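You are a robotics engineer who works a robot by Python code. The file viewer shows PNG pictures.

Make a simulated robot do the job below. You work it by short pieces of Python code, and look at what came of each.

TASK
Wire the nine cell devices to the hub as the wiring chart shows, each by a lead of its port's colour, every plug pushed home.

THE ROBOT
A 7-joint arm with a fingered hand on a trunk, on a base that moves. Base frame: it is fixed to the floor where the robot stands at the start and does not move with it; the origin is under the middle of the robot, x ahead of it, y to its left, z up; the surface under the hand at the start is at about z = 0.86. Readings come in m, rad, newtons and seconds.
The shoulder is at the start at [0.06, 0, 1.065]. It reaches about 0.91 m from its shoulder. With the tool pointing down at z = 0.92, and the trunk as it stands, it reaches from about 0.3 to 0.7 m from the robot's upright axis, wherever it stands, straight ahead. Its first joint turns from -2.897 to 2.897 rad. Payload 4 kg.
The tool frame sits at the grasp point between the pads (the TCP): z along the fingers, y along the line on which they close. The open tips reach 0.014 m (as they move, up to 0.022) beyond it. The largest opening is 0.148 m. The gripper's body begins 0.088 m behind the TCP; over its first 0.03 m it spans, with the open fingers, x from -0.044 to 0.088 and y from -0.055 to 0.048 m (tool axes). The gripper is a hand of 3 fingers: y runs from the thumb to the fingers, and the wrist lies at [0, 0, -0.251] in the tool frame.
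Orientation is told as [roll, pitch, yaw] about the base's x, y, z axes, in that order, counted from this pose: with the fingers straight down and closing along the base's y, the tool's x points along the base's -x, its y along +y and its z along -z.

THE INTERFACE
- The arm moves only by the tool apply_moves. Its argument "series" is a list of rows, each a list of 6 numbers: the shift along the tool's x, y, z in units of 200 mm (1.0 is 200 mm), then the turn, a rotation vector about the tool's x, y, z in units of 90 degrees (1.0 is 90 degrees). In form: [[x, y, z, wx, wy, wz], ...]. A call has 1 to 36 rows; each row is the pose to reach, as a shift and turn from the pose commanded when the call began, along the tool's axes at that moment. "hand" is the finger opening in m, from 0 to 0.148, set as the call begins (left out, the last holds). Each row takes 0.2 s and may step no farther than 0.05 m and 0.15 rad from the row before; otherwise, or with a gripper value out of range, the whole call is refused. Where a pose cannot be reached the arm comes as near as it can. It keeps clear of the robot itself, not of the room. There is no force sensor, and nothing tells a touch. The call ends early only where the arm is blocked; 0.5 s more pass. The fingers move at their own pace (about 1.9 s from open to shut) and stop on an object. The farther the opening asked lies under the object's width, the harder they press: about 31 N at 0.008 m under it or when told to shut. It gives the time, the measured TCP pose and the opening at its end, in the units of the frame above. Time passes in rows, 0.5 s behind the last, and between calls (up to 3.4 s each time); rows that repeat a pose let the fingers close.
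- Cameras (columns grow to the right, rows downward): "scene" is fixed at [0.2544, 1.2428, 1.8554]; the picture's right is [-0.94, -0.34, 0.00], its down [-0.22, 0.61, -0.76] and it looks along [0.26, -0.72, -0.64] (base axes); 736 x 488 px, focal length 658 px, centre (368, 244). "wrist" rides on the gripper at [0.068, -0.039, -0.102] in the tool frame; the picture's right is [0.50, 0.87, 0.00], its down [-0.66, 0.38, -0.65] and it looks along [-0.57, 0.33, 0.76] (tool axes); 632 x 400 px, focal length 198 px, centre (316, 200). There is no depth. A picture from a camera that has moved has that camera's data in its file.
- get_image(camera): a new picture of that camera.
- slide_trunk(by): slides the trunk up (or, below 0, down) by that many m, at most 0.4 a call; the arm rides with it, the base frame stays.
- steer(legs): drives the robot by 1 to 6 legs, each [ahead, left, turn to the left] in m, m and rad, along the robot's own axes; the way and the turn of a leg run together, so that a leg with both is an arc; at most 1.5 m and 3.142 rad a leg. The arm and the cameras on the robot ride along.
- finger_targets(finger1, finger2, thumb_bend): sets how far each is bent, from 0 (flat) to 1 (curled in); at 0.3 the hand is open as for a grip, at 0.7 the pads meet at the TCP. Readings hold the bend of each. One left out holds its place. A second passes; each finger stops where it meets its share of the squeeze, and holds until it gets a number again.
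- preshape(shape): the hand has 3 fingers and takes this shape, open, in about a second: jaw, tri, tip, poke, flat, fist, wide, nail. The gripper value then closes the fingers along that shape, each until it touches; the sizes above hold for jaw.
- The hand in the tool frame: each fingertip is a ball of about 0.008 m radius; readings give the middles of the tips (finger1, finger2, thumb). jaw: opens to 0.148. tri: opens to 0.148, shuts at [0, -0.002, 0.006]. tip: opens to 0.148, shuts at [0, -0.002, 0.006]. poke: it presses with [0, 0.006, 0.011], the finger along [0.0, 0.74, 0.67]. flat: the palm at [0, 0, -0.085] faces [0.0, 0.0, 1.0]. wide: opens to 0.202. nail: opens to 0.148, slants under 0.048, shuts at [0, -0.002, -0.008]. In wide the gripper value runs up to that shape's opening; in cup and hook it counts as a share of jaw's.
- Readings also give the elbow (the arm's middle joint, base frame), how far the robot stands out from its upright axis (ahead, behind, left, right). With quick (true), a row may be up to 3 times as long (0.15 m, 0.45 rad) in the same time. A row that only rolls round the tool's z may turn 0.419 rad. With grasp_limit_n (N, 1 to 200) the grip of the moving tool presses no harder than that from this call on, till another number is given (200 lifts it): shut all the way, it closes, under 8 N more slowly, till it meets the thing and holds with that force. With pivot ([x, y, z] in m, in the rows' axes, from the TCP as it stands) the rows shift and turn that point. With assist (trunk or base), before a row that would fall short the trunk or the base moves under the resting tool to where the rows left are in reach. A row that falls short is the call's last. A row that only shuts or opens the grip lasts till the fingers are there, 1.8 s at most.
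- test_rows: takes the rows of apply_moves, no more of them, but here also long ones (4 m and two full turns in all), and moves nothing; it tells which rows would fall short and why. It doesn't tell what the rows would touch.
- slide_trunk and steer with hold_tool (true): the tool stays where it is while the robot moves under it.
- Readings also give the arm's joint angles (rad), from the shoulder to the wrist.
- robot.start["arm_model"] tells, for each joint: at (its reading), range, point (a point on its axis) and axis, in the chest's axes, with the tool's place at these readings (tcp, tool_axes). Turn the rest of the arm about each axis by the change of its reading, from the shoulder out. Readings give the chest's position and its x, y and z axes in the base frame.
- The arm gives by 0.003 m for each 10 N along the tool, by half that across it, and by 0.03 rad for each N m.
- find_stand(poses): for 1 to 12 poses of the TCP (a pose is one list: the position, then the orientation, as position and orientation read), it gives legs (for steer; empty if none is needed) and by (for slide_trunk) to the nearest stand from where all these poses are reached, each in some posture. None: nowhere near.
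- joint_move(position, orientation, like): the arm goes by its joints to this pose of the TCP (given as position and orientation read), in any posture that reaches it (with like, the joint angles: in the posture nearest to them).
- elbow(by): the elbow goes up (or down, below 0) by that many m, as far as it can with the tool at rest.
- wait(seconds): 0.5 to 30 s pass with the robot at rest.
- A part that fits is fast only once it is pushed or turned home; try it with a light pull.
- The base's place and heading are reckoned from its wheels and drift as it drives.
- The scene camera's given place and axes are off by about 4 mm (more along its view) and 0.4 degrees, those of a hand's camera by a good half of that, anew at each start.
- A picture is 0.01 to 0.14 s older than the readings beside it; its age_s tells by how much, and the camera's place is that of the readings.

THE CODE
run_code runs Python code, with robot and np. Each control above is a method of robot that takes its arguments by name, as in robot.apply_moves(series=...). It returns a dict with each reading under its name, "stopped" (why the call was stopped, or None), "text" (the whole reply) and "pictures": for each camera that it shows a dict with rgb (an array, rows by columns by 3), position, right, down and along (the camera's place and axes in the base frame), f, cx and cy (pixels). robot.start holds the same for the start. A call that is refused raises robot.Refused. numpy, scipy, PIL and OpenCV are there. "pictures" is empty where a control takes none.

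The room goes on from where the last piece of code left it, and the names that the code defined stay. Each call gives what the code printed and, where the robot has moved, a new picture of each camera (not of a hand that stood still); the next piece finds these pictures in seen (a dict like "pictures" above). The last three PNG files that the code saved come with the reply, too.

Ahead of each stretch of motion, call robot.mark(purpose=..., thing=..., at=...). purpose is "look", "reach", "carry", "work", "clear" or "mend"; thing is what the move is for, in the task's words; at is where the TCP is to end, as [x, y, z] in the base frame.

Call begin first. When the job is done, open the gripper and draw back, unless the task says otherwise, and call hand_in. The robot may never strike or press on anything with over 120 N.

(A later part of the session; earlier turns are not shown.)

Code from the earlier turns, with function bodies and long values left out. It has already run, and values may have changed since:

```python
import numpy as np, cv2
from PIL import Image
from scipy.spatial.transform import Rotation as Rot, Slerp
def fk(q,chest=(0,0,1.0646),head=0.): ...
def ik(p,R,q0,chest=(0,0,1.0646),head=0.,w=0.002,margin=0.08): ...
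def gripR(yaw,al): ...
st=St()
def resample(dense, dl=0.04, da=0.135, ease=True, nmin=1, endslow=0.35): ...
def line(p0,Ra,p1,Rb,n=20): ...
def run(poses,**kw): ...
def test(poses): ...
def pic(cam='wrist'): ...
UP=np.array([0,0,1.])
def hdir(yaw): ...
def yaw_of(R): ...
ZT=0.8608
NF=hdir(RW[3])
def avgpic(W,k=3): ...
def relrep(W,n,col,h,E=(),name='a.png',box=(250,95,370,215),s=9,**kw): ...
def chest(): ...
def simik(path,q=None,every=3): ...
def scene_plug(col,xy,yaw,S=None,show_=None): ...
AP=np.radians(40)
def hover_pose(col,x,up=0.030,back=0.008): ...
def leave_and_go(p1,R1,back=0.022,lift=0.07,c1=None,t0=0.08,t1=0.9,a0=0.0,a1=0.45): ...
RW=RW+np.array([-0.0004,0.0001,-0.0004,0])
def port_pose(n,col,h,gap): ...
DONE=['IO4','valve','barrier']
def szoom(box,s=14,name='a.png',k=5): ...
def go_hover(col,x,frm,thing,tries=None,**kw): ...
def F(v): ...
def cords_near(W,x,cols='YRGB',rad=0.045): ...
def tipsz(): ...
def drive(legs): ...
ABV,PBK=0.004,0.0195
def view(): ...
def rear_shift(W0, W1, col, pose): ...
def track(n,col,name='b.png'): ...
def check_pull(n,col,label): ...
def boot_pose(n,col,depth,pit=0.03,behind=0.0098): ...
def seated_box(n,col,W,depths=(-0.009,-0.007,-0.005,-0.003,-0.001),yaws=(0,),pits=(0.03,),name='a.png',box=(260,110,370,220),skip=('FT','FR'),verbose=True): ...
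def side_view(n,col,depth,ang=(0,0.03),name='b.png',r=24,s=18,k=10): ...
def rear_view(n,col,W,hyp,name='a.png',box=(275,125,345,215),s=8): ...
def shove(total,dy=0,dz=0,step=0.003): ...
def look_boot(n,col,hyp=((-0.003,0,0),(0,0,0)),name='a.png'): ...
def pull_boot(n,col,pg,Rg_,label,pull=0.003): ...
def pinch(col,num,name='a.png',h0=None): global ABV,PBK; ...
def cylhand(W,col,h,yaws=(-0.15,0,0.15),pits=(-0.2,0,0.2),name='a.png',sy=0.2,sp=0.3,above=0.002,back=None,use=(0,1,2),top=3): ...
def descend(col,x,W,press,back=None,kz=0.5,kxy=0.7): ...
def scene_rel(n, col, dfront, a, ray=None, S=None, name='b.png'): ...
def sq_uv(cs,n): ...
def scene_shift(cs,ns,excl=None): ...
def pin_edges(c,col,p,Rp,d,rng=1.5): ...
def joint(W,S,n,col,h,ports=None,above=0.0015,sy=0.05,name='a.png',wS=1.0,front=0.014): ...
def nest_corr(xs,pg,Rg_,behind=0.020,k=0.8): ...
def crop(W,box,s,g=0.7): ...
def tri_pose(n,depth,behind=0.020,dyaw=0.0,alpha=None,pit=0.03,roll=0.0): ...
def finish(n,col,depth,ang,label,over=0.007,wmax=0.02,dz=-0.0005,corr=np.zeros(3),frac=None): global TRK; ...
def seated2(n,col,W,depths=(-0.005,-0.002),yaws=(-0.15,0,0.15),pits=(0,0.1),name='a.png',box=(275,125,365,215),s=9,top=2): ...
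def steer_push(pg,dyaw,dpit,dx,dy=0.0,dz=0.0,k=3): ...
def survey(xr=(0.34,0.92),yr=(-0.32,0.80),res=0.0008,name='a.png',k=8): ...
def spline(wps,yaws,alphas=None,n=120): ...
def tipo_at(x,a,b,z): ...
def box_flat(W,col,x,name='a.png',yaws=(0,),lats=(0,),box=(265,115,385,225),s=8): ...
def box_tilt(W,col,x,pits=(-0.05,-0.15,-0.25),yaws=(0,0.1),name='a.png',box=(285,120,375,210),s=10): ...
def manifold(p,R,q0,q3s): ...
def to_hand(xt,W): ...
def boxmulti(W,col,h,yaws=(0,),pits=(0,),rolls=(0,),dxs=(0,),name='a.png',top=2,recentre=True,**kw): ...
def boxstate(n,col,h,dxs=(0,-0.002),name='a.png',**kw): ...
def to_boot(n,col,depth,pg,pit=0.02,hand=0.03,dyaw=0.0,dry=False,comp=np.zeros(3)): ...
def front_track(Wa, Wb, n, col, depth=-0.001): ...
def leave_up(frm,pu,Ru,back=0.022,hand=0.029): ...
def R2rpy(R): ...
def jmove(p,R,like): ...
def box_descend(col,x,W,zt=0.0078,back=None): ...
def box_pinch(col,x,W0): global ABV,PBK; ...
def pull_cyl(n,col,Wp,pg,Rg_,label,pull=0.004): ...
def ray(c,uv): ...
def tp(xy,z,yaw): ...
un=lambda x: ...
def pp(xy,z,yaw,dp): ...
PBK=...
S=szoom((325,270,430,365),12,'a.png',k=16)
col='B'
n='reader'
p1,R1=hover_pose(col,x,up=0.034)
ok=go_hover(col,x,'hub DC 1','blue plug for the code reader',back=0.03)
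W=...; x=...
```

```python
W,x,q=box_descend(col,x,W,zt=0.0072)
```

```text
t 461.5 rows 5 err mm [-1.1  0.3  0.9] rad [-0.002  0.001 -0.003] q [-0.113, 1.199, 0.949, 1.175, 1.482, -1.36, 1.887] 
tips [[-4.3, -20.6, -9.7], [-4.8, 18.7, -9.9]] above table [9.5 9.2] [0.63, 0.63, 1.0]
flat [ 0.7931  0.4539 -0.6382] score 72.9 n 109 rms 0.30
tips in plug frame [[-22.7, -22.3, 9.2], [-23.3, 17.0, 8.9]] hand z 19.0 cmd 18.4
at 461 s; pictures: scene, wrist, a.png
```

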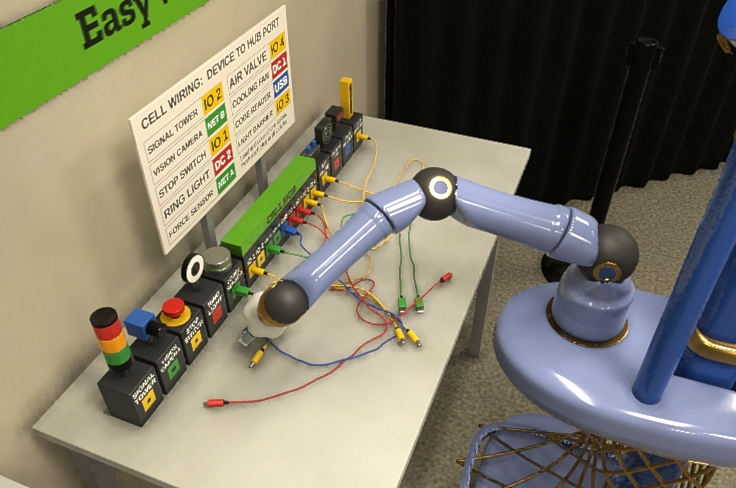

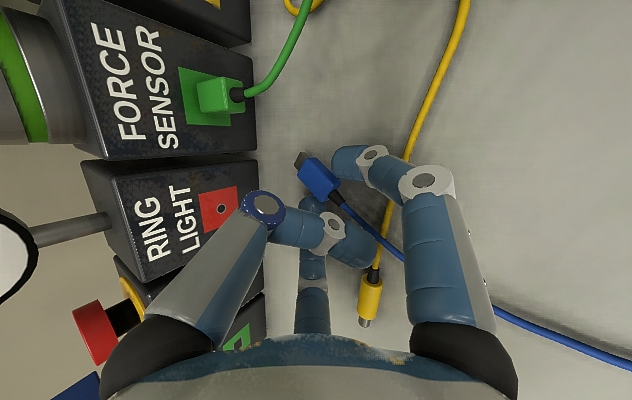

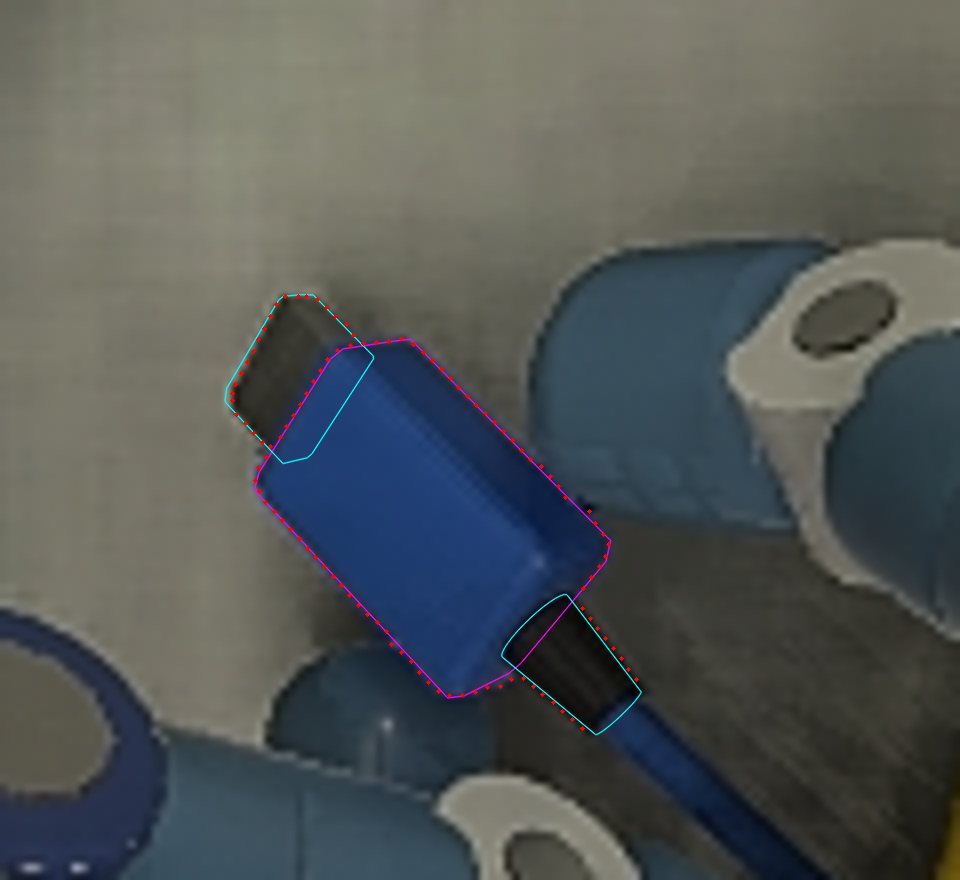

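```python
h=box_pinch(col,x,W); print(h.round(4),ABV,PBK)
```

```text
tips [[-2.0, -12.3, -5.2], [-1.1, 16.3, -8.7]] above table [12.4  8.8] [0.69, 0.65, 1.0]
in hand 90.4 139 [18.4  0.2 -8.4] [-0.032 -0.068 -0.241] sd [0.4 0.6 0.9] [0.011 0.015 0.019] pinch [-20.    1.1   0.3]
in hand 89.4 137 [18.4  0.2 -8.3] [-0.033 -0.067 -0.241] sd [0.4 0.6 0.9] [0.011 0.015 0.019] pinch [-20.    1.2   0.3]
[ 0.0184  0.0002 -0.0084 -0.0317 -0.0683 -0.2406] 0.00031876853663838714 0.020040438364306943
at 462 s; pictures: scene, wrist, a.png
```

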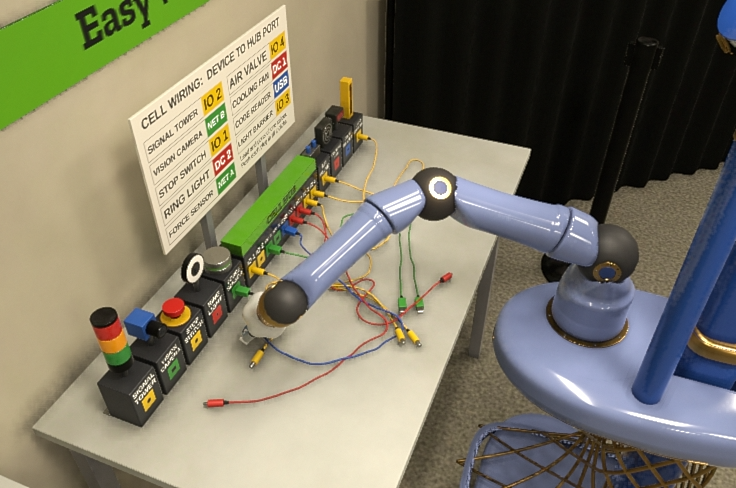

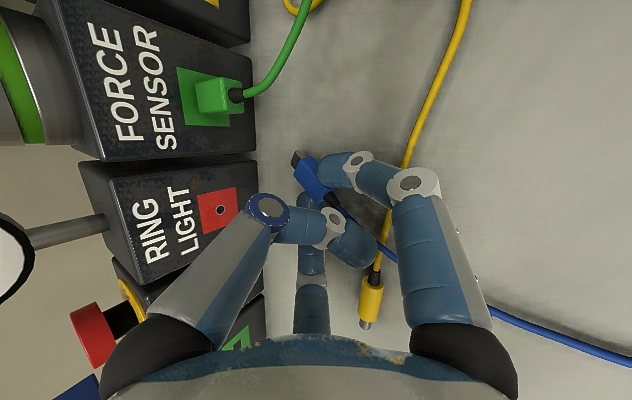

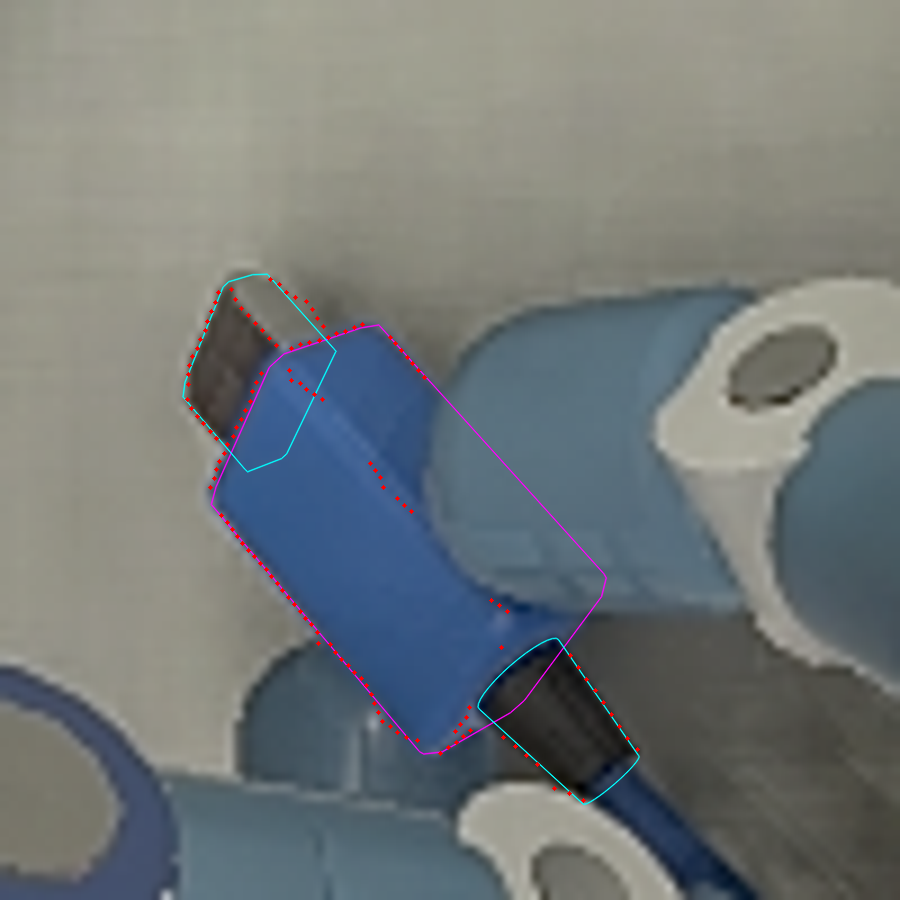

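```python
wps=[np.array([0.765,0.475,ZT+0.07]),np.array([0.67,0.57,ZT+0.115]),np.array([0.52,0.655,ZT+0.125]),np.array([0.385,0.665,ZT+0.145]),np.array([0.335,0.605,ZT+0.215])]
path=resample(spline(wps,[-0.5,0.3,1.2,1.85,2.05]),endslow=0.4); print(len(path)); r=test(path); simik(path,every=3)
P=np.array([p for p,R in path]); print((np.linalg.norm(P-[0.49,0.385,ZT],axis=1)).round(3))
```

```text
23
every row is in reach
fingertips at the last pose, as now bent (base frame): [[0.346, 0.609, 1.07], [0.321, 0.597, 1.067], [0.356, 0.565, 1.087]]
0 [-0.09  1.16  0.97  1.21  1.49 -1.36  1.86] 0.0
3 [ 0.04  0.98  1.11  1.53  1.48 -1.21  1.7 ] 0.0
6 [ 0.16  0.92  1.23  1.74  1.45 -1.02  1.49] 0.0
9 [ 0.25  0.91  1.36  1.88  1.47 -0.85  1.22] 0.0
12 [ 0.31  0.98  1.48  1.96  1.58 -0.73  0.83] 0.0
15 [ 0.31  1.11  1.6   2.    1.76 -0.74  0.39] 0.0
18 [ 0.28  1.25  1.74  2.03  1.95 -0.88 -0.04] 0.0
21 [ 0.36  1.29  1.99  2.08  2.19 -1.1  -0.24] 0.0
22 [ 0.38  1.28  2.03  2.09  2.22 -1.12 -0.24] 0.0
[0.299 0.297 0.293 0.29  0.287 0.284 0.283 0.283 0.283 0.284 0.286 0.289 0.292 0.296 0.302 0.308 0.314 0.322 0.329 0.335 0.339 0.342 0.344]
at 462 s; pictures: scene, wrist
```

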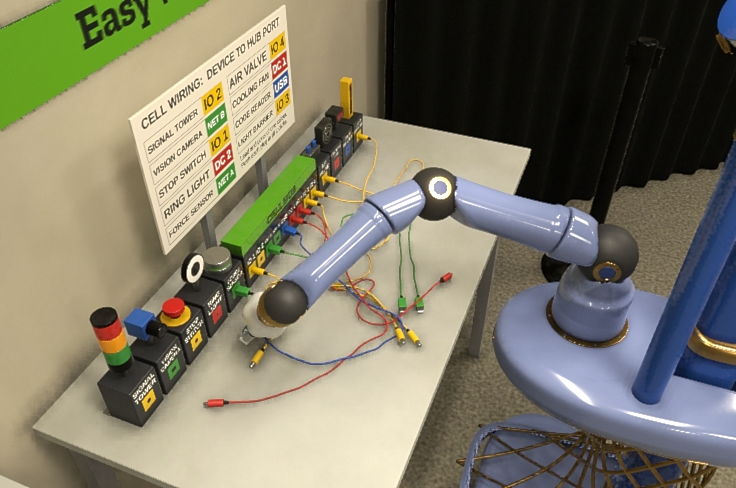

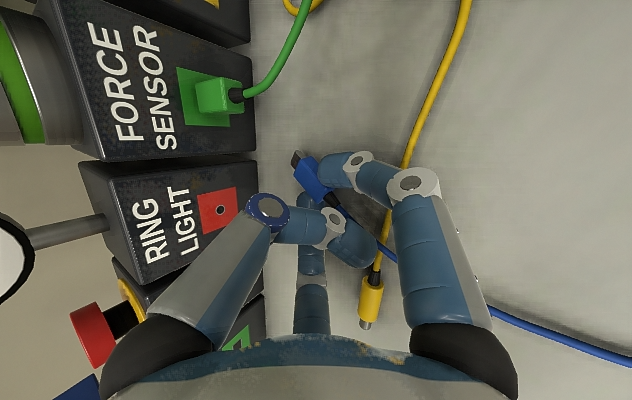

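```python
AM=robot.start['arm_model']
def elbows(path,every=3):
    q=np.array(st.last['joint angles']); ch,hd=chest(); out=[]
    for i,(p,R) in enumerate(path):
        q,e=ik(p,R,q,ch,hd); pts=fk(q,ch,hd)[2]; out.append(pts[[3,5]])
        if i%every==0 or i==len(path)-1: print(i,'elbow',pts[3].round(2),'wrist',pts[5].round(2),round(e,4))
    return np.array(out)
eb=elbows(path)
if eb[:,0,2].min()>1.02:
    robot.mark(purpose='carry',thing='blue plug to the code reader, drawing its cord free of the yellow plug',at=path[-1][0].tolist())
    run(path); tipsz(); W=view(); h,E=boxmulti(W,col,h,pits=(0,0.3,0.6),rolls=(0,0.2)); S=szoom((320,270,450,400),9,'b.png',k=8)
```

```text
0 elbow [0.46 0.3  1.18] wrist [0.64 0.56 1.09] 0.0
3 elbow [0.44 0.26 1.24] wrist [0.58 0.54 1.15] 0.0
6 elbow [0.43 0.23 1.26] wrist [0.53 0.53 1.16] 0.0
9 elbow [0.42 0.21 1.26] wrist [0.49 0.51 1.17] 0.0
12 elbow [0.43 0.19 1.25] wrist [0.47 0.5  1.18] 0.0
15 elbow [0.45 0.18 1.22] wrist [0.45 0.51 1.18] 0.0
18 elbow [0.46 0.19 1.18] wrist [0.43 0.51 1.19] 0.0
21 elbow [0.46 0.16 1.17] wrist [0.41 0.47 1.26] 0.0
22 elbow [0.46 0.15 1.18] wrist [0.41 0.46 1.27] 0.0
t 467.5 rows 23 err mm [-2.9  1.2 -0.3] rad [0.001 0.002 0.001] q [0.4, 1.251, 2.019, 2.094, 2.251, -1.093, -0.262] 
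tips [[-3.0, -11.9, -5.9], [-1.6, 16.4, -8.7]] above table [208.7 206. ] [0.69, 0.65, 1.0]
in hand 104.0 146 [18.9  1.5 -9.1] [-0.011 -0.038 -0.183] sd [0.3 0.5 0.7] [0.01  0.014 0.021] pinch [-21.2   0.3   1.1]
in hand 104.0 146 [18.9  1.5 -9.1] [-0.011 -0.038 -0.184] sd [0.3 0.5 0.7] [0.01  0.014 0.021] pinch [-21.2   0.3   1.1]
at 468 s; pictures: scene, wrist, a.png, b.png
```

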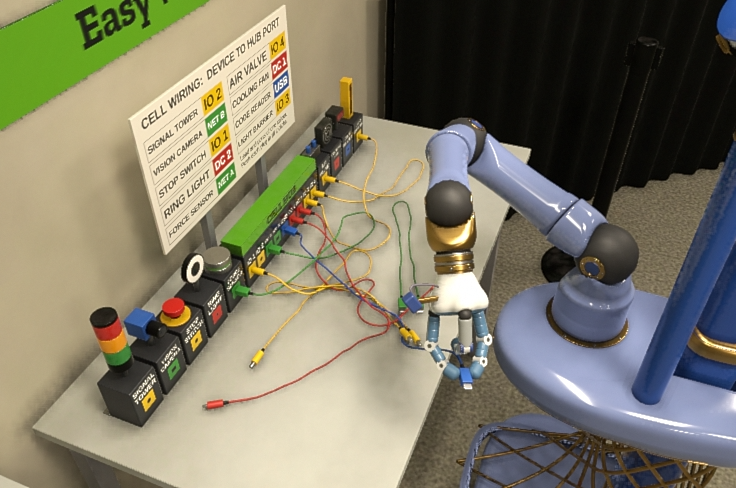

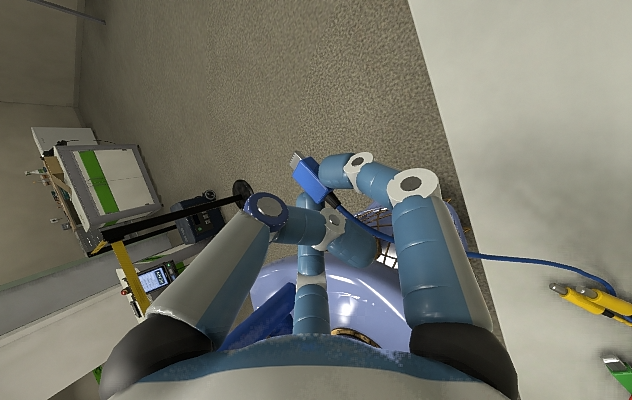

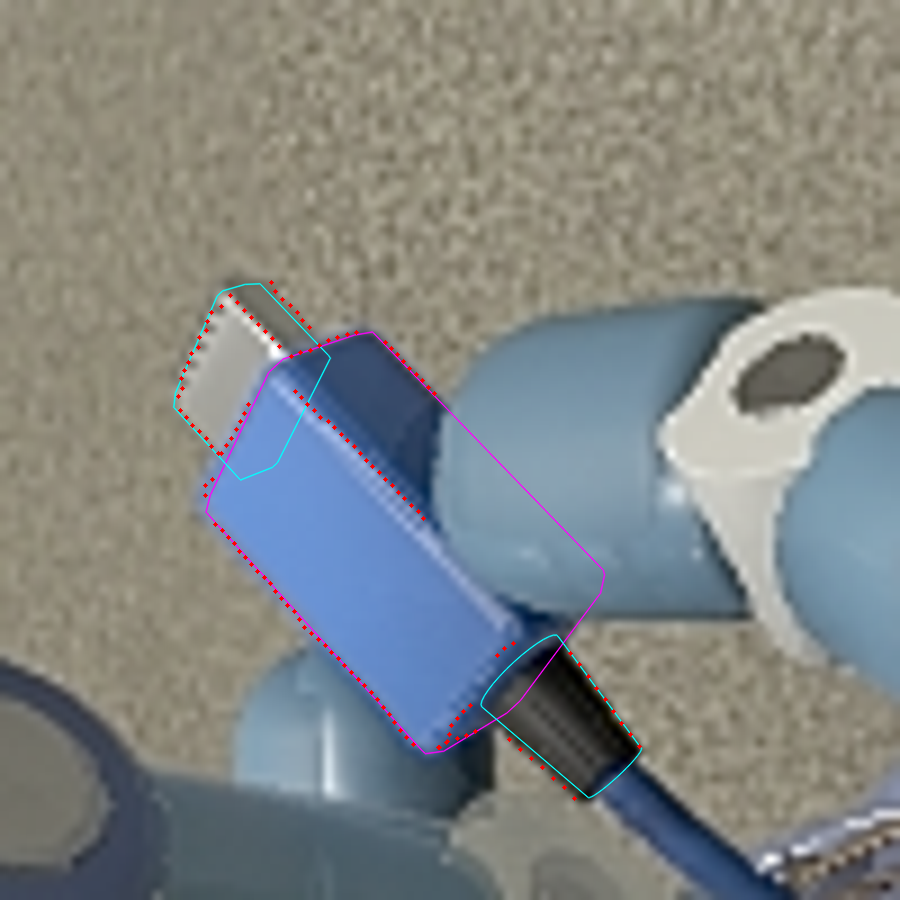

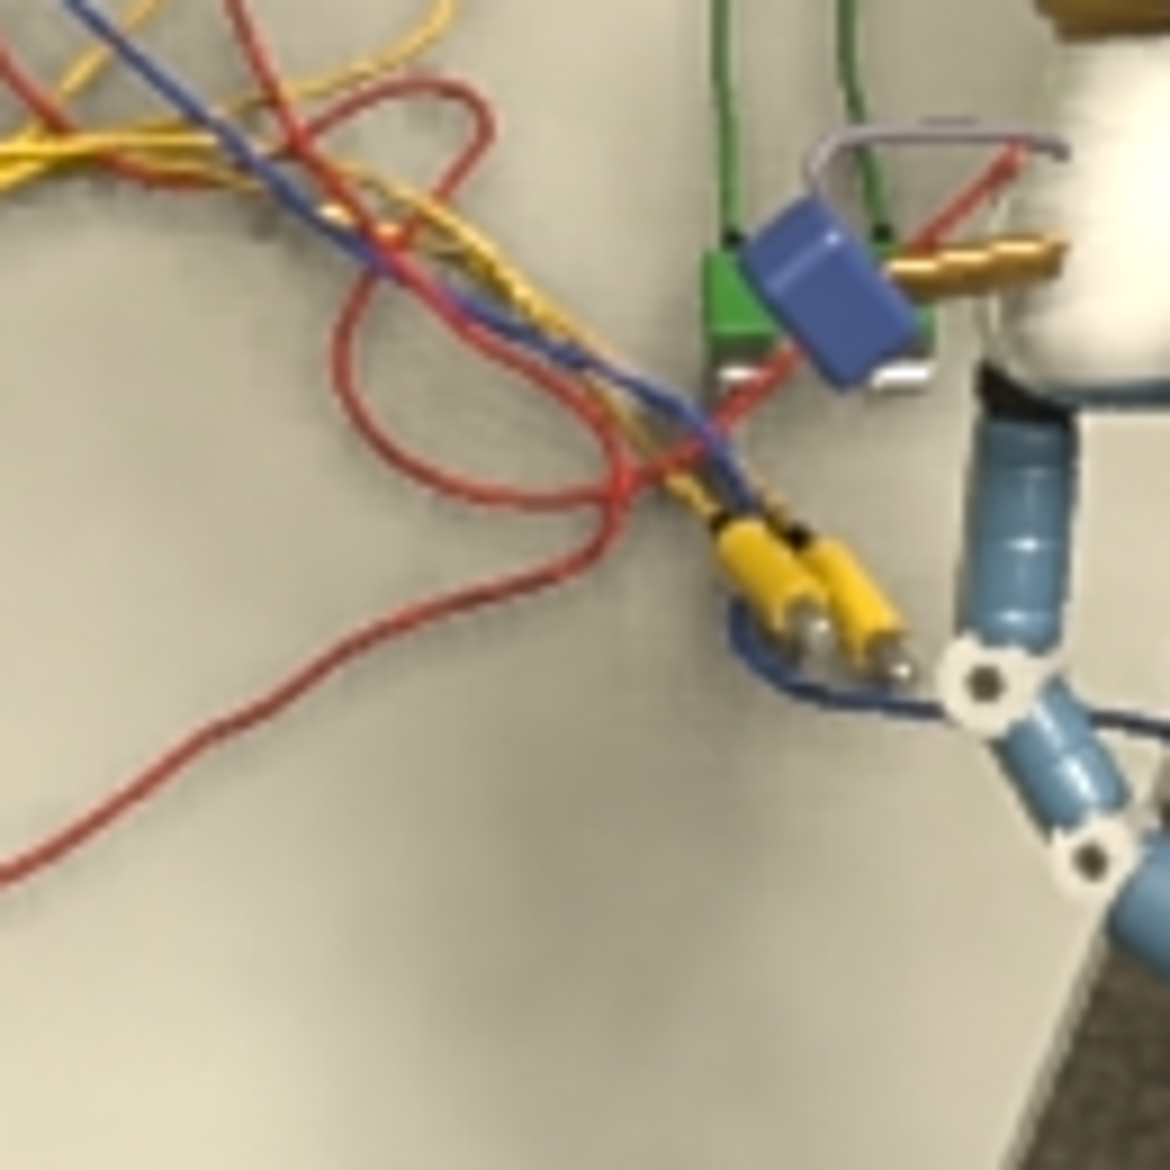

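```python
W=avgpic(pic('wrist'),3) if False else W
Image.fromarray(W['rgb'][235:345,520:632]).resize((112*9,110*9),Image.BICUBIC).save('a.png')
S=szoom((385,310,435,360),20,'b.png',k=16)
print(np.linalg.norm(st.p-[0.797,0.195,ZT+0.04]))
```

```text
0.6420038940691871
at 468 s; pictures: a.png, b.png
```

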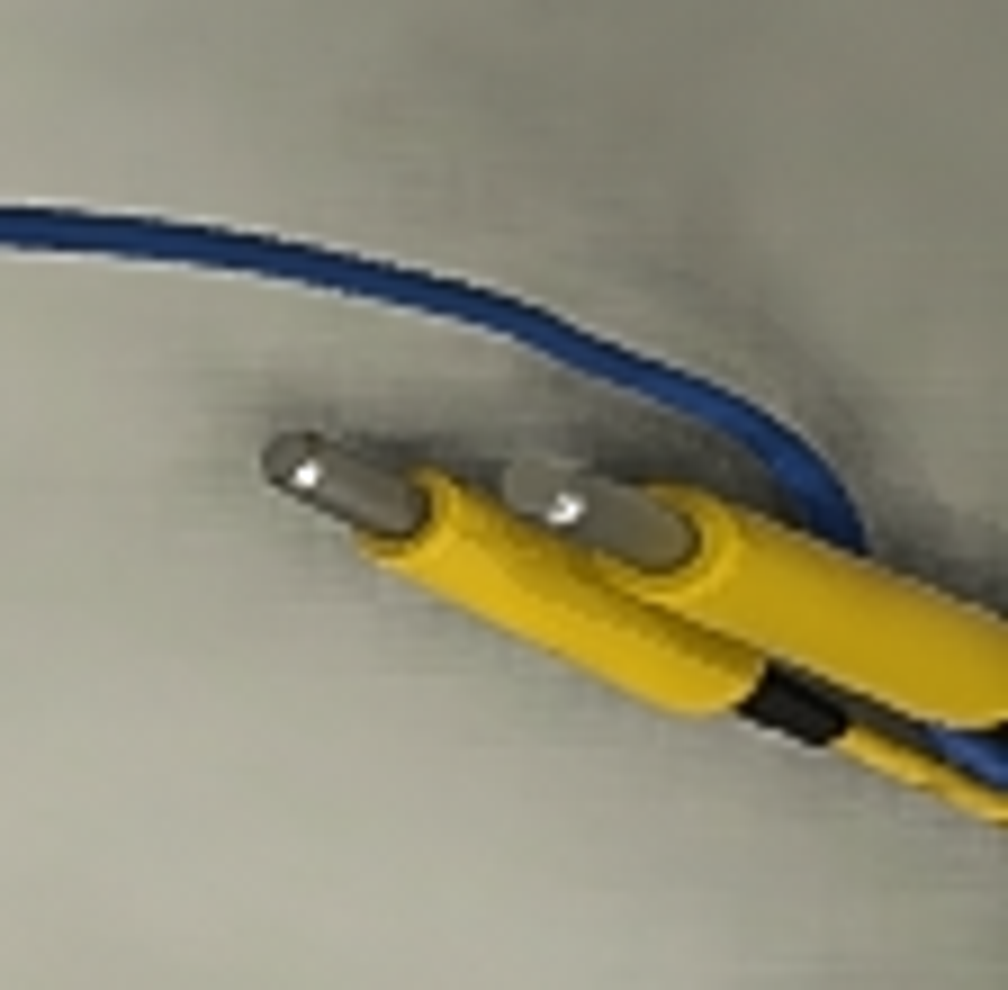

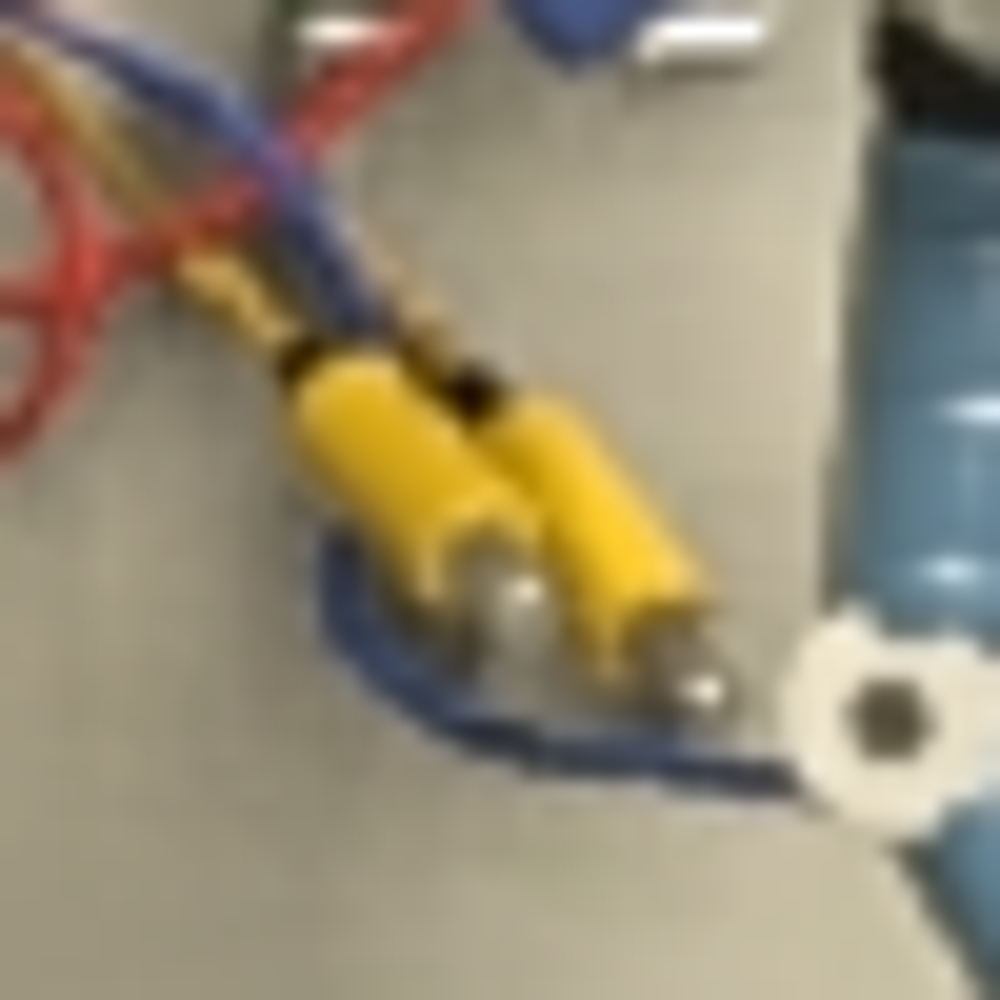

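```python
p1=np.array([0.305,0.625,ZT+0.25]); path=resample(line(st.p,st.R,p1,st.R),dl=0.015,endslow=0.5); r=test(path)
if 'every row is in reach' in r['text']:
    robot.mark(purpose='carry',thing='blue plug, drawing its cord free of the yellow plug',at=p1.tolist())
    run(path); tipsz(); W=view(); h,E=boxmulti(W,col,h,pits=(0,0.2),name=None,top=1); S=szoom((340,280,450,380),10,'b.png',k=8)
```

```text
every row is in reach
fingertips at the last pose, as now bent (base frame): [[0.317, 0.628, 1.104], [0.291, 0.617, 1.101], [0.326, 0.585, 1.122]]
t 469.3 rows 5 err mm [-2.3 -0.6  0.2] rad [ 0.001  0.003 -0.001] q [0.319, 1.169, 2.077, 2.042, 2.288, -1.103, -0.175] 
tips [[-3.0, -11.9, -5.9], [-1.6, 16.4, -8.7]] above table [244.2 241.5] [0.69, 0.65, 1.0]
in hand 120.7 154 [18.7  1.2 -8.2] [-0.019  0.006 -0.17 ] sd [0.3 0.5 0.7] [0.008 0.012 0.021] pinch [-21.    0.5   1.1]
at 470 s; pictures: scene, wrist, b.png
```

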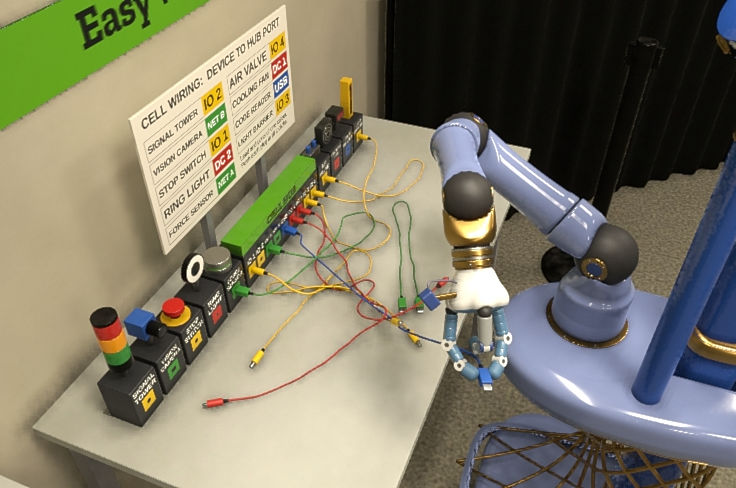

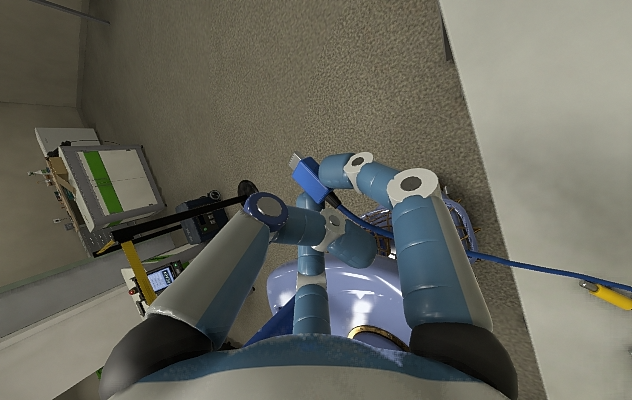

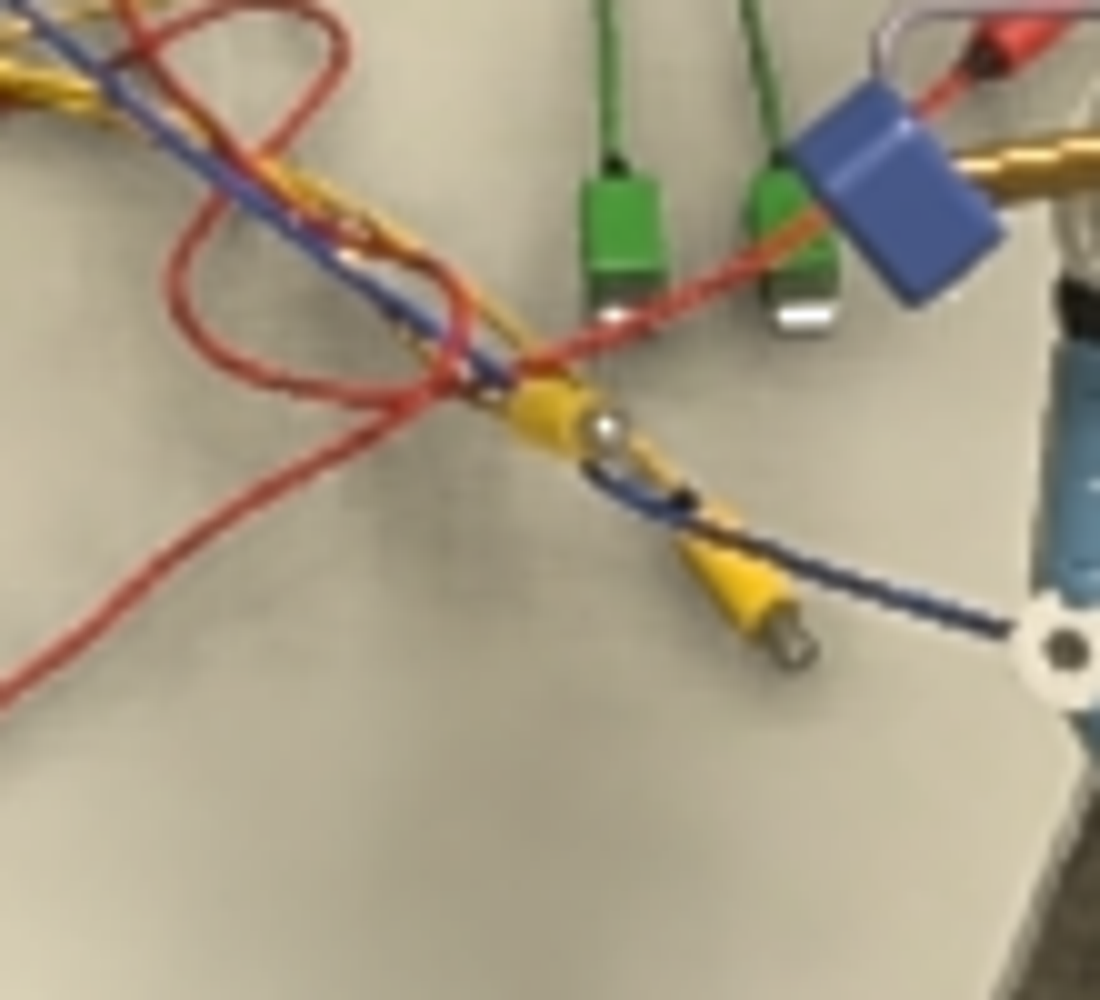

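```python
path=resample(spline([np.array([0.30,0.58,ZT+0.305]),np.array([0.305,0.51,ZT+0.365])],[1.98,1.85]),dl=0.03,endslow=0.5); r=test(path); eb=elbows(path)
print([round(np.linalg.norm(p-[0.797,0.195,ZT+0.04]),3) for p,R in path])
if 'every row is in reach' in r['text']:
    robot.mark(purpose='carry',thing='blue plug to the code reader',at=path[-1][0].tolist())
    run(path); tipsz(); W=view(); h,E=boxmulti(W,col,h,pits=(0,0.2),name=None,top=1); S=szoom((310,250,450,380),8,'b.png',k=8)
```

```text
every row is in reach
fingertips at the last pose, as now bent (base frame): [[0.317, 0.511, 1.219], [0.29, 0.504, 1.216], [0.318, 0.466, 1.237]]
0 elbow [0.44 0.17 1.22] wrist [0.38 0.47 1.32] 0.0
3 elbow [0.42 0.12 1.23] wrist [0.36 0.41 1.38] 0.0
6 elbow [0.39 0.08 1.24] wrist [0.35 0.36 1.42] 0.0
[np.float64(0.686), np.float64(0.684), np.float64(0.682), np.float64(0.678), np.float64(0.674), np.float64(0.67), np.float64(0.669)]
t 471.7 rows 7 err mm [-0.8  0.9 -0.1] rad [0.001 0.    0.003] q [0.639, 1.117, 2.498, 1.991, 2.499, -1.37, -0.026] 
tips [[-3.0, -11.9, -5.9], [-1.6, 16.4, -8.7]] above table [358.9 356.1] [0.68, 0.65, 1.0]
in hand 110.2 150 [18.9  1.1 -7.1] [-0.041  0.092 -0.171] sd [0.3 0.5 0.8] [0.011 0.016 0.023] pinch [-21.2   0.    1.7]
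at 472 s; pictures: scene, wrist, b.png
```

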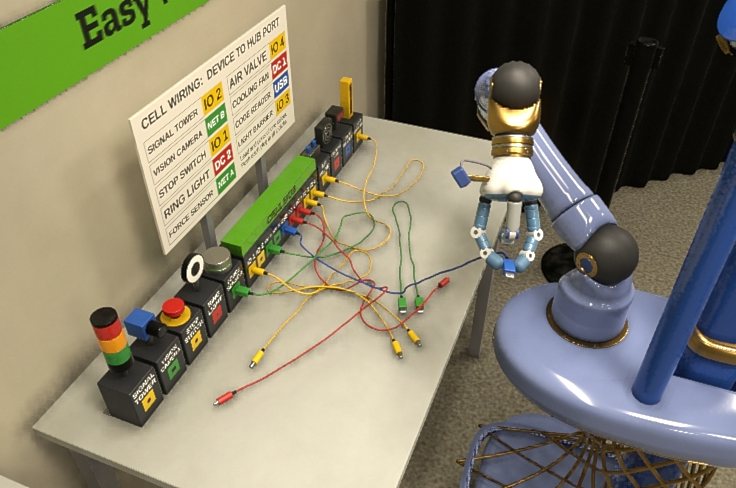

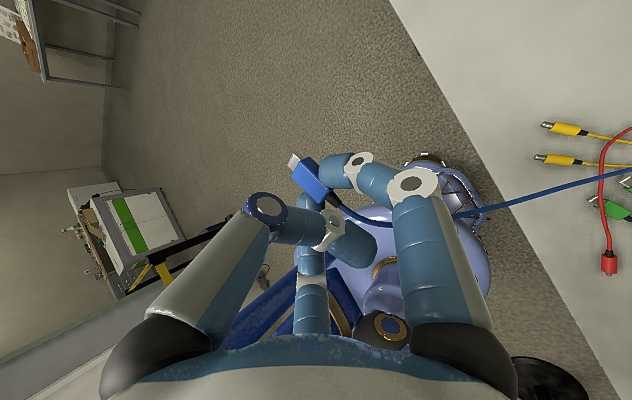

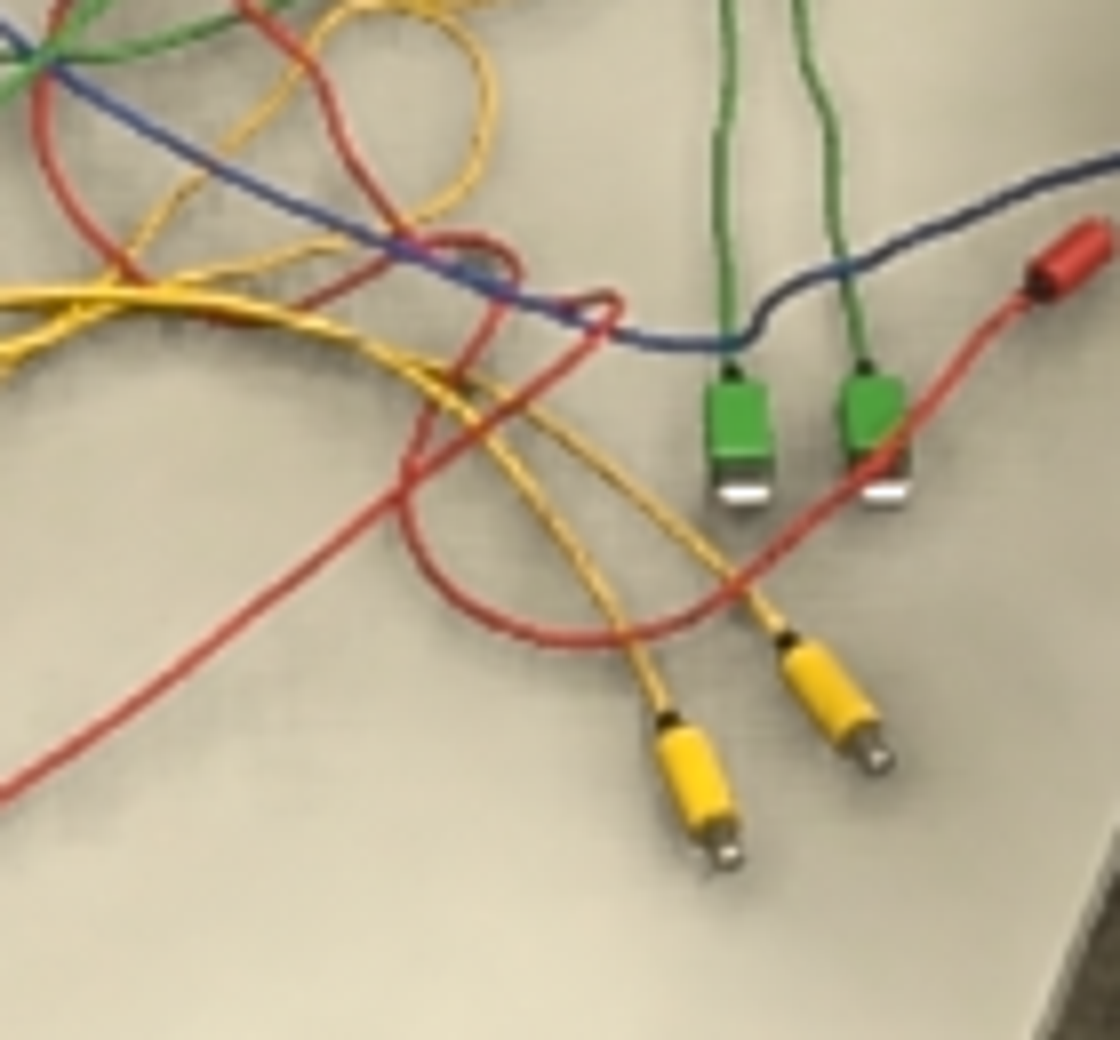

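```python
hl=h.copy(); hl[4]=0.05
p1,R1=port_pose(n,col,hl,0.016); print(p1,Rot.from_matrix(R1@gripR(RW[3],AP).T).as_rotvec())
wps=[np.array([0.345,0.37,ZT+0.46]),np.array([0.42,0.16,ZT+0.47]),np.array([0.52,-0.04,ZT+0.39]),np.array([0.63,-0.16,ZT+0.25]),np.array([0.725,-0.178,ZT+0.11]),p1-0.018*NF+0.008*UP,p1]
path=resample(spline(wps,[1.4,0.75,0.2,-0.03,-0.04,yaw_of(R1),yaw_of(R1)],[None,None,None,None,R1,R1,R1]),dl=0.043,endslow=0.25); print(len(path)); r=test(path+[(p1+0.025*NF,R1)]); eb=elbows(path); simik(path,every=4)
```

```text
[ 0.78072267 -0.17692172  0.90890355] [0.1742981  0.07484251 0.04810726]
28
would fall short: row 3, 4, 5, 6, 7, 8, 9, 10, 11, 12, 13, 14, 15, 28, 29 (row 3: joint 3, 5 at its end (1 is at the shoulder); short by 0.037 m and 0.105 rad; no clear posture reaches the last pose from here; it does with the base 0.1 m ahead and 0.0 to the left; it does with the tool turned by [0.0, -0.524, -0.087] rad about the base axes; with assist the robot looks for a place from which the rows are in reach)
fingertips at the last pose, as now bent (base frame): [[0.803, -0.188, 0.901], [0.803, -0.16, 0.903], [0.761, -0.18, 0.923]]
0 elbow [0.32 0.05 1.28] wrist [0.35 0.34 1.43] 0.0001
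3 elbow [0.27 0.03 1.3 ] wrist [0.39 0.25 1.5 ] 0.0552
6 elbow [0.18 0.01 1.3 ] wrist [0.37 0.13 1.54] 0.0568
9 elbow [0.07 0.01 1.3 ] wrist [0.3  0.05 1.52] 0.0026
12 elbow [0.07 0.01 1.29] wrist [ 0.32 -0.02  1.49] 0.0
15 elbow [ 0.09 -0.01  1.28] wrist [ 0.37 -0.08  1.44] 0.0
18 elbow [ 0.13 -0.03  1.26] wrist [ 0.43 -0.13  1.36] 0.0
21 elbow [ 0.2  -0.06  1.21] wrist [ 0.5  -0.17  1.27] 0.0
24 elbow [ 0.29 -0.05  1.14] wrist [ 0.58 -0.21  1.17] 0.0
27 elbow [0.4  0.01 1.09] wrist [ 0.63 -0.21  1.11] 0.0028
0 [ 0.94  0.95  2.49  1.97  2.75 -1.27 -0.25] 0.0001
4 [ 1.25  0.88  2.49  1.58  2.78 -1.62 -0.27] 0.0629
8 [ 1.83  0.9   2.49  1.52  2.78 -1.66 -0.36] 0.0252
12 [ 2.01  0.91  2.29  1.52  2.62 -1.5  -0.35] 0.0
16 [ 1.88  0.94  1.94  1.45  2.41 -1.27 -0.29] 0.0
20 [ 1.61  1.07  1.62  1.32  2.21 -1.05 -0.24] 0.0
24 [ 1.23  1.34  1.46  0.86  2.18 -1.11 -0.35] 0.0
27 [ 0.86  1.49  1.47  0.22  2.19 -1.22 -0.67] 0.0028
at 472 s; pictures: scene, wrist
```

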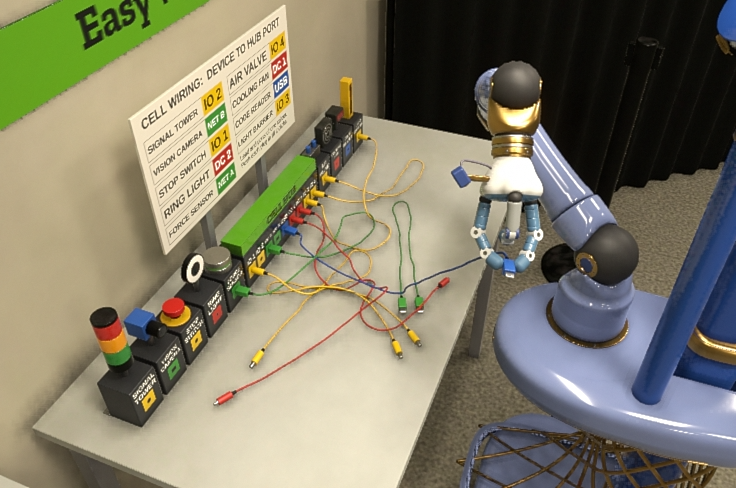

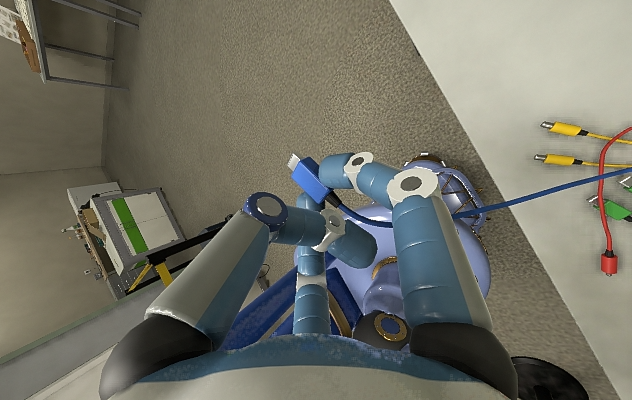

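```python
sh_=np.array([0,0.10,0])
def arc(sh,hz=0.0,yy=(1.35,0.7,0.2)):
    wps=[np.array([0.40,0.29,ZT+0.385+hz]),np.array([0.49,0.11,ZT+0.36+hz]),np.array([0.57,-0.05,ZT+0.30+hz]),np.array([0.65,-0.15,ZT+0.21]),np.array([0.728,-0.178,ZT+0.105]),p1-0.018*NF+0.008*UP,p1]
    return resample(spline([w+sh for w in wps],list(yy)+[-0.03,-0.04,yaw_of(R1),yaw_of(R1)],[None,None,None,None,R1,R1,R1]),dl=0.043,endslow=0.25)
for hz,yy in ((0,(1.35,0.7,0.2)),(-0.04,(1.35,0.7,0.2)),(0,(1.1,0.4,0.05))):
    path=arc(sh_,hz,yy); print(len(path)); r=test(path+[(p1+sh_+0.025*NF,R1)]); simik(path,every=4)
```

```text
24
every row is in reach
fingertips at the last pose, as now bent (base frame): [[0.803, -0.088, 0.901], [0.803, -0.06, 0.903], [0.761, -0.08, 0.923]]
0 [ 0.82  1.05  2.49  1.99  2.6  -1.32 -0.12] 0.0
4 [ 1.52  0.94  2.49  1.95  2.78 -1.29 -0.3 ] 0.0003
8 [ 1.82  0.99  2.38  1.95  2.6  -1.26 -0.18] 0.0
12 [ 1.92  0.94  2.11  1.9   2.39 -1.07 -0.05] 0.0
16 [ 1.72  0.92  1.68  1.76  2.16 -0.84  0.1 ] 0.0
20 [ 1.33  1.23  1.41  1.33  2.12 -0.89 -0.01] 0.0
23 [ 1.15  1.37  1.37  1.08  2.1  -0.9  -0.15] 0.0
23
every row is in reach
fingertips at the last pose, as now bent (base frame): [[0.803, -0.088, 0.901], [0.803, -0.06, 0.903], [0.761, -0.08, 0.923]]
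0 [ 0.8   1.08  2.49  2.02  2.57 -1.32 -0.09] 0.0
4 [ 1.39  1.12  2.48  2.09  2.57 -1.29 -0.11] 0.0
8 [ 1.7   1.18  2.38  2.07  2.37 -1.29 -0.  ] 0.0
12 [ 1.81  1.17  2.11  2.    2.09 -1.15  0.14] 0.0
16 [ 1.61  1.18  1.78  1.7   1.85 -1.03  0.22] 0.0
20 [ 1.27  1.45  1.6   1.25  1.85 -1.02 -0.  ] 0.0
22 [ 1.16  1.5   1.59  1.08  1.85 -1.02 -0.09] 0.0
26
would fall short: row 5, 6, 7, 8, 9, 10, 11 (row 5: joint 3 at its end (1 is at the shoulder); short by 0.029 m and 0.122 rad; another posture of the arm reaches the last pose; with assist the robot looks for a place from which the rows are in reach)
fingertips at the last pose, as now bent (base frame): [[0.803, -0.088, 0.901], [0.803, -0.06, 0.903], [0.761, -0.08, 0.923]]
0 [ 0.81  1.04  2.49  2.    2.6  -1.3  -0.1 ] 0.0
4 [ 1.41  0.88  2.49  1.98  2.78 -1.21 -0.18] 0.0251
8 [ 1.84  0.86  2.49  1.99  2.72 -1.17 -0.07] 0.0247
12 [ 2.06  0.85  2.35  2.02  2.49 -1.07  0.11] 0.0
16 [ 1.91  0.82  1.9   1.88  2.31 -0.89  0.1 ] 0.0
20 [ 1.53  1.02  1.48  1.59  2.15 -0.81  0.05] 0.0
24 [ 1.18  1.34  1.34  1.14  2.14 -0.87 -0.15] 0.0
25 [ 1.14  1.36  1.34  1.08  2.14 -0.88 -0.17] 0.0
at 472 s; pictures: scene, wrist
```

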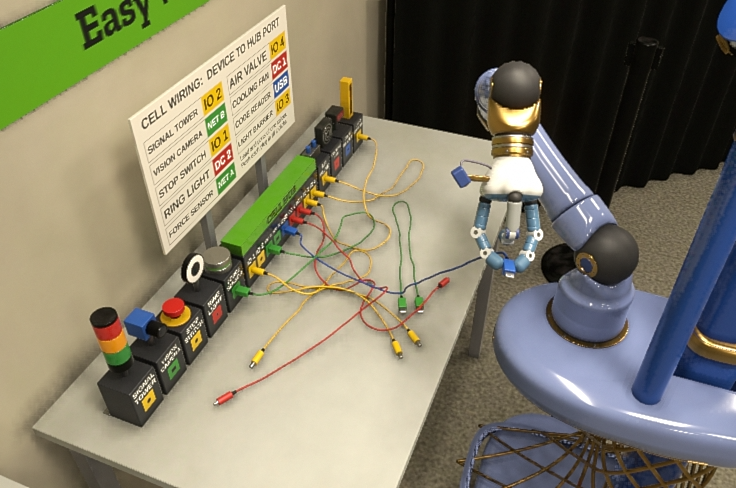

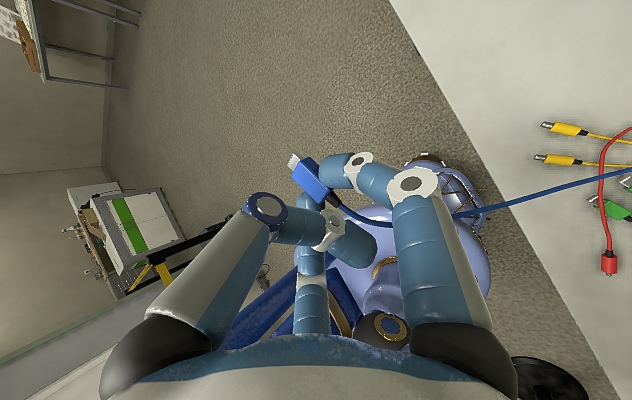

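```python
robot.mark(purpose='carry',thing='blue plug to the code reader',at=p1.tolist())
drive([[0.0,-0.10,0.0]])
path=arc(np.zeros(3),-0.02); r=test(path+[(p1+0.025*NF,R1)])
if 'every row is in reach' in r['text']:
    run(path); tipsz(); W=view(); h,E=boxmulti(W,col,h,pits=(-0.1,0,0.2),rolls=(-0.2,0,0.2),yaws=(0,-0.15),name=None); d,a,xp=relrep(W,n,col,h,E); S=survey(name='b.png')
```

```text
t 473.2 chest [0.0897 0.1445 0.    ] -0.005499944542673213 stopped None lag before [-0.8  0.9 -0.1] after [0.1 0.5 1.4] [-0.0001 -0.      0.0036]
every row is in reach
fingertips at the last pose, as now bent (base frame): [[0.805, -0.186, 0.901], [0.806, -0.158, 0.903], [0.763, -0.178, 0.923]]
t 478.7 rows 23 err mm [ 2.1  3.2 -1.6] rad [0.004 0.005 0.006] q [1.134, 1.618, 1.796, 1.066, 1.641, -1.145, -0.075] 
tips [[-3.0, -11.9, -5.9], [-1.6, 16.4, -8.7]] above table [38.7 40.9] [0.68, 0.65, 1.0]
in hand 116.9 158 [18.9  0.4 -6.7] [-0.048  0.05  -0.141] sd [0.3 0.5 0.8] [0.01  0.015 0.021] pinch [-21.3   0.8   0.5]
in hand 116.8 158 [18.9  0.3 -6.6] [-0.051  0.054 -0.139] sd [0.3 0.5 0.8] [0.01  0.015 0.022] pinch [-21.3   0.8   0.6]
port reader [ 0.8244 -0.1764  0.9008] rot [0.0008 0.0012 0.0002] sq 0.03002 sd [0.11 0.09 0.17 2.21 2.55 1.69 0.05] n {'fan': 12, 'reader': 36, 'barrier': 12} rms px 0.07
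tip vs hole mm (in,left,up) [-14.95   3.54  -0.93] body front [-23.85   3.55  -0.89] yaw,pitch,roll [-0.001 -0.005  0.032]
at 479 s; pictures: scene, wrist, a.png, b.png
```

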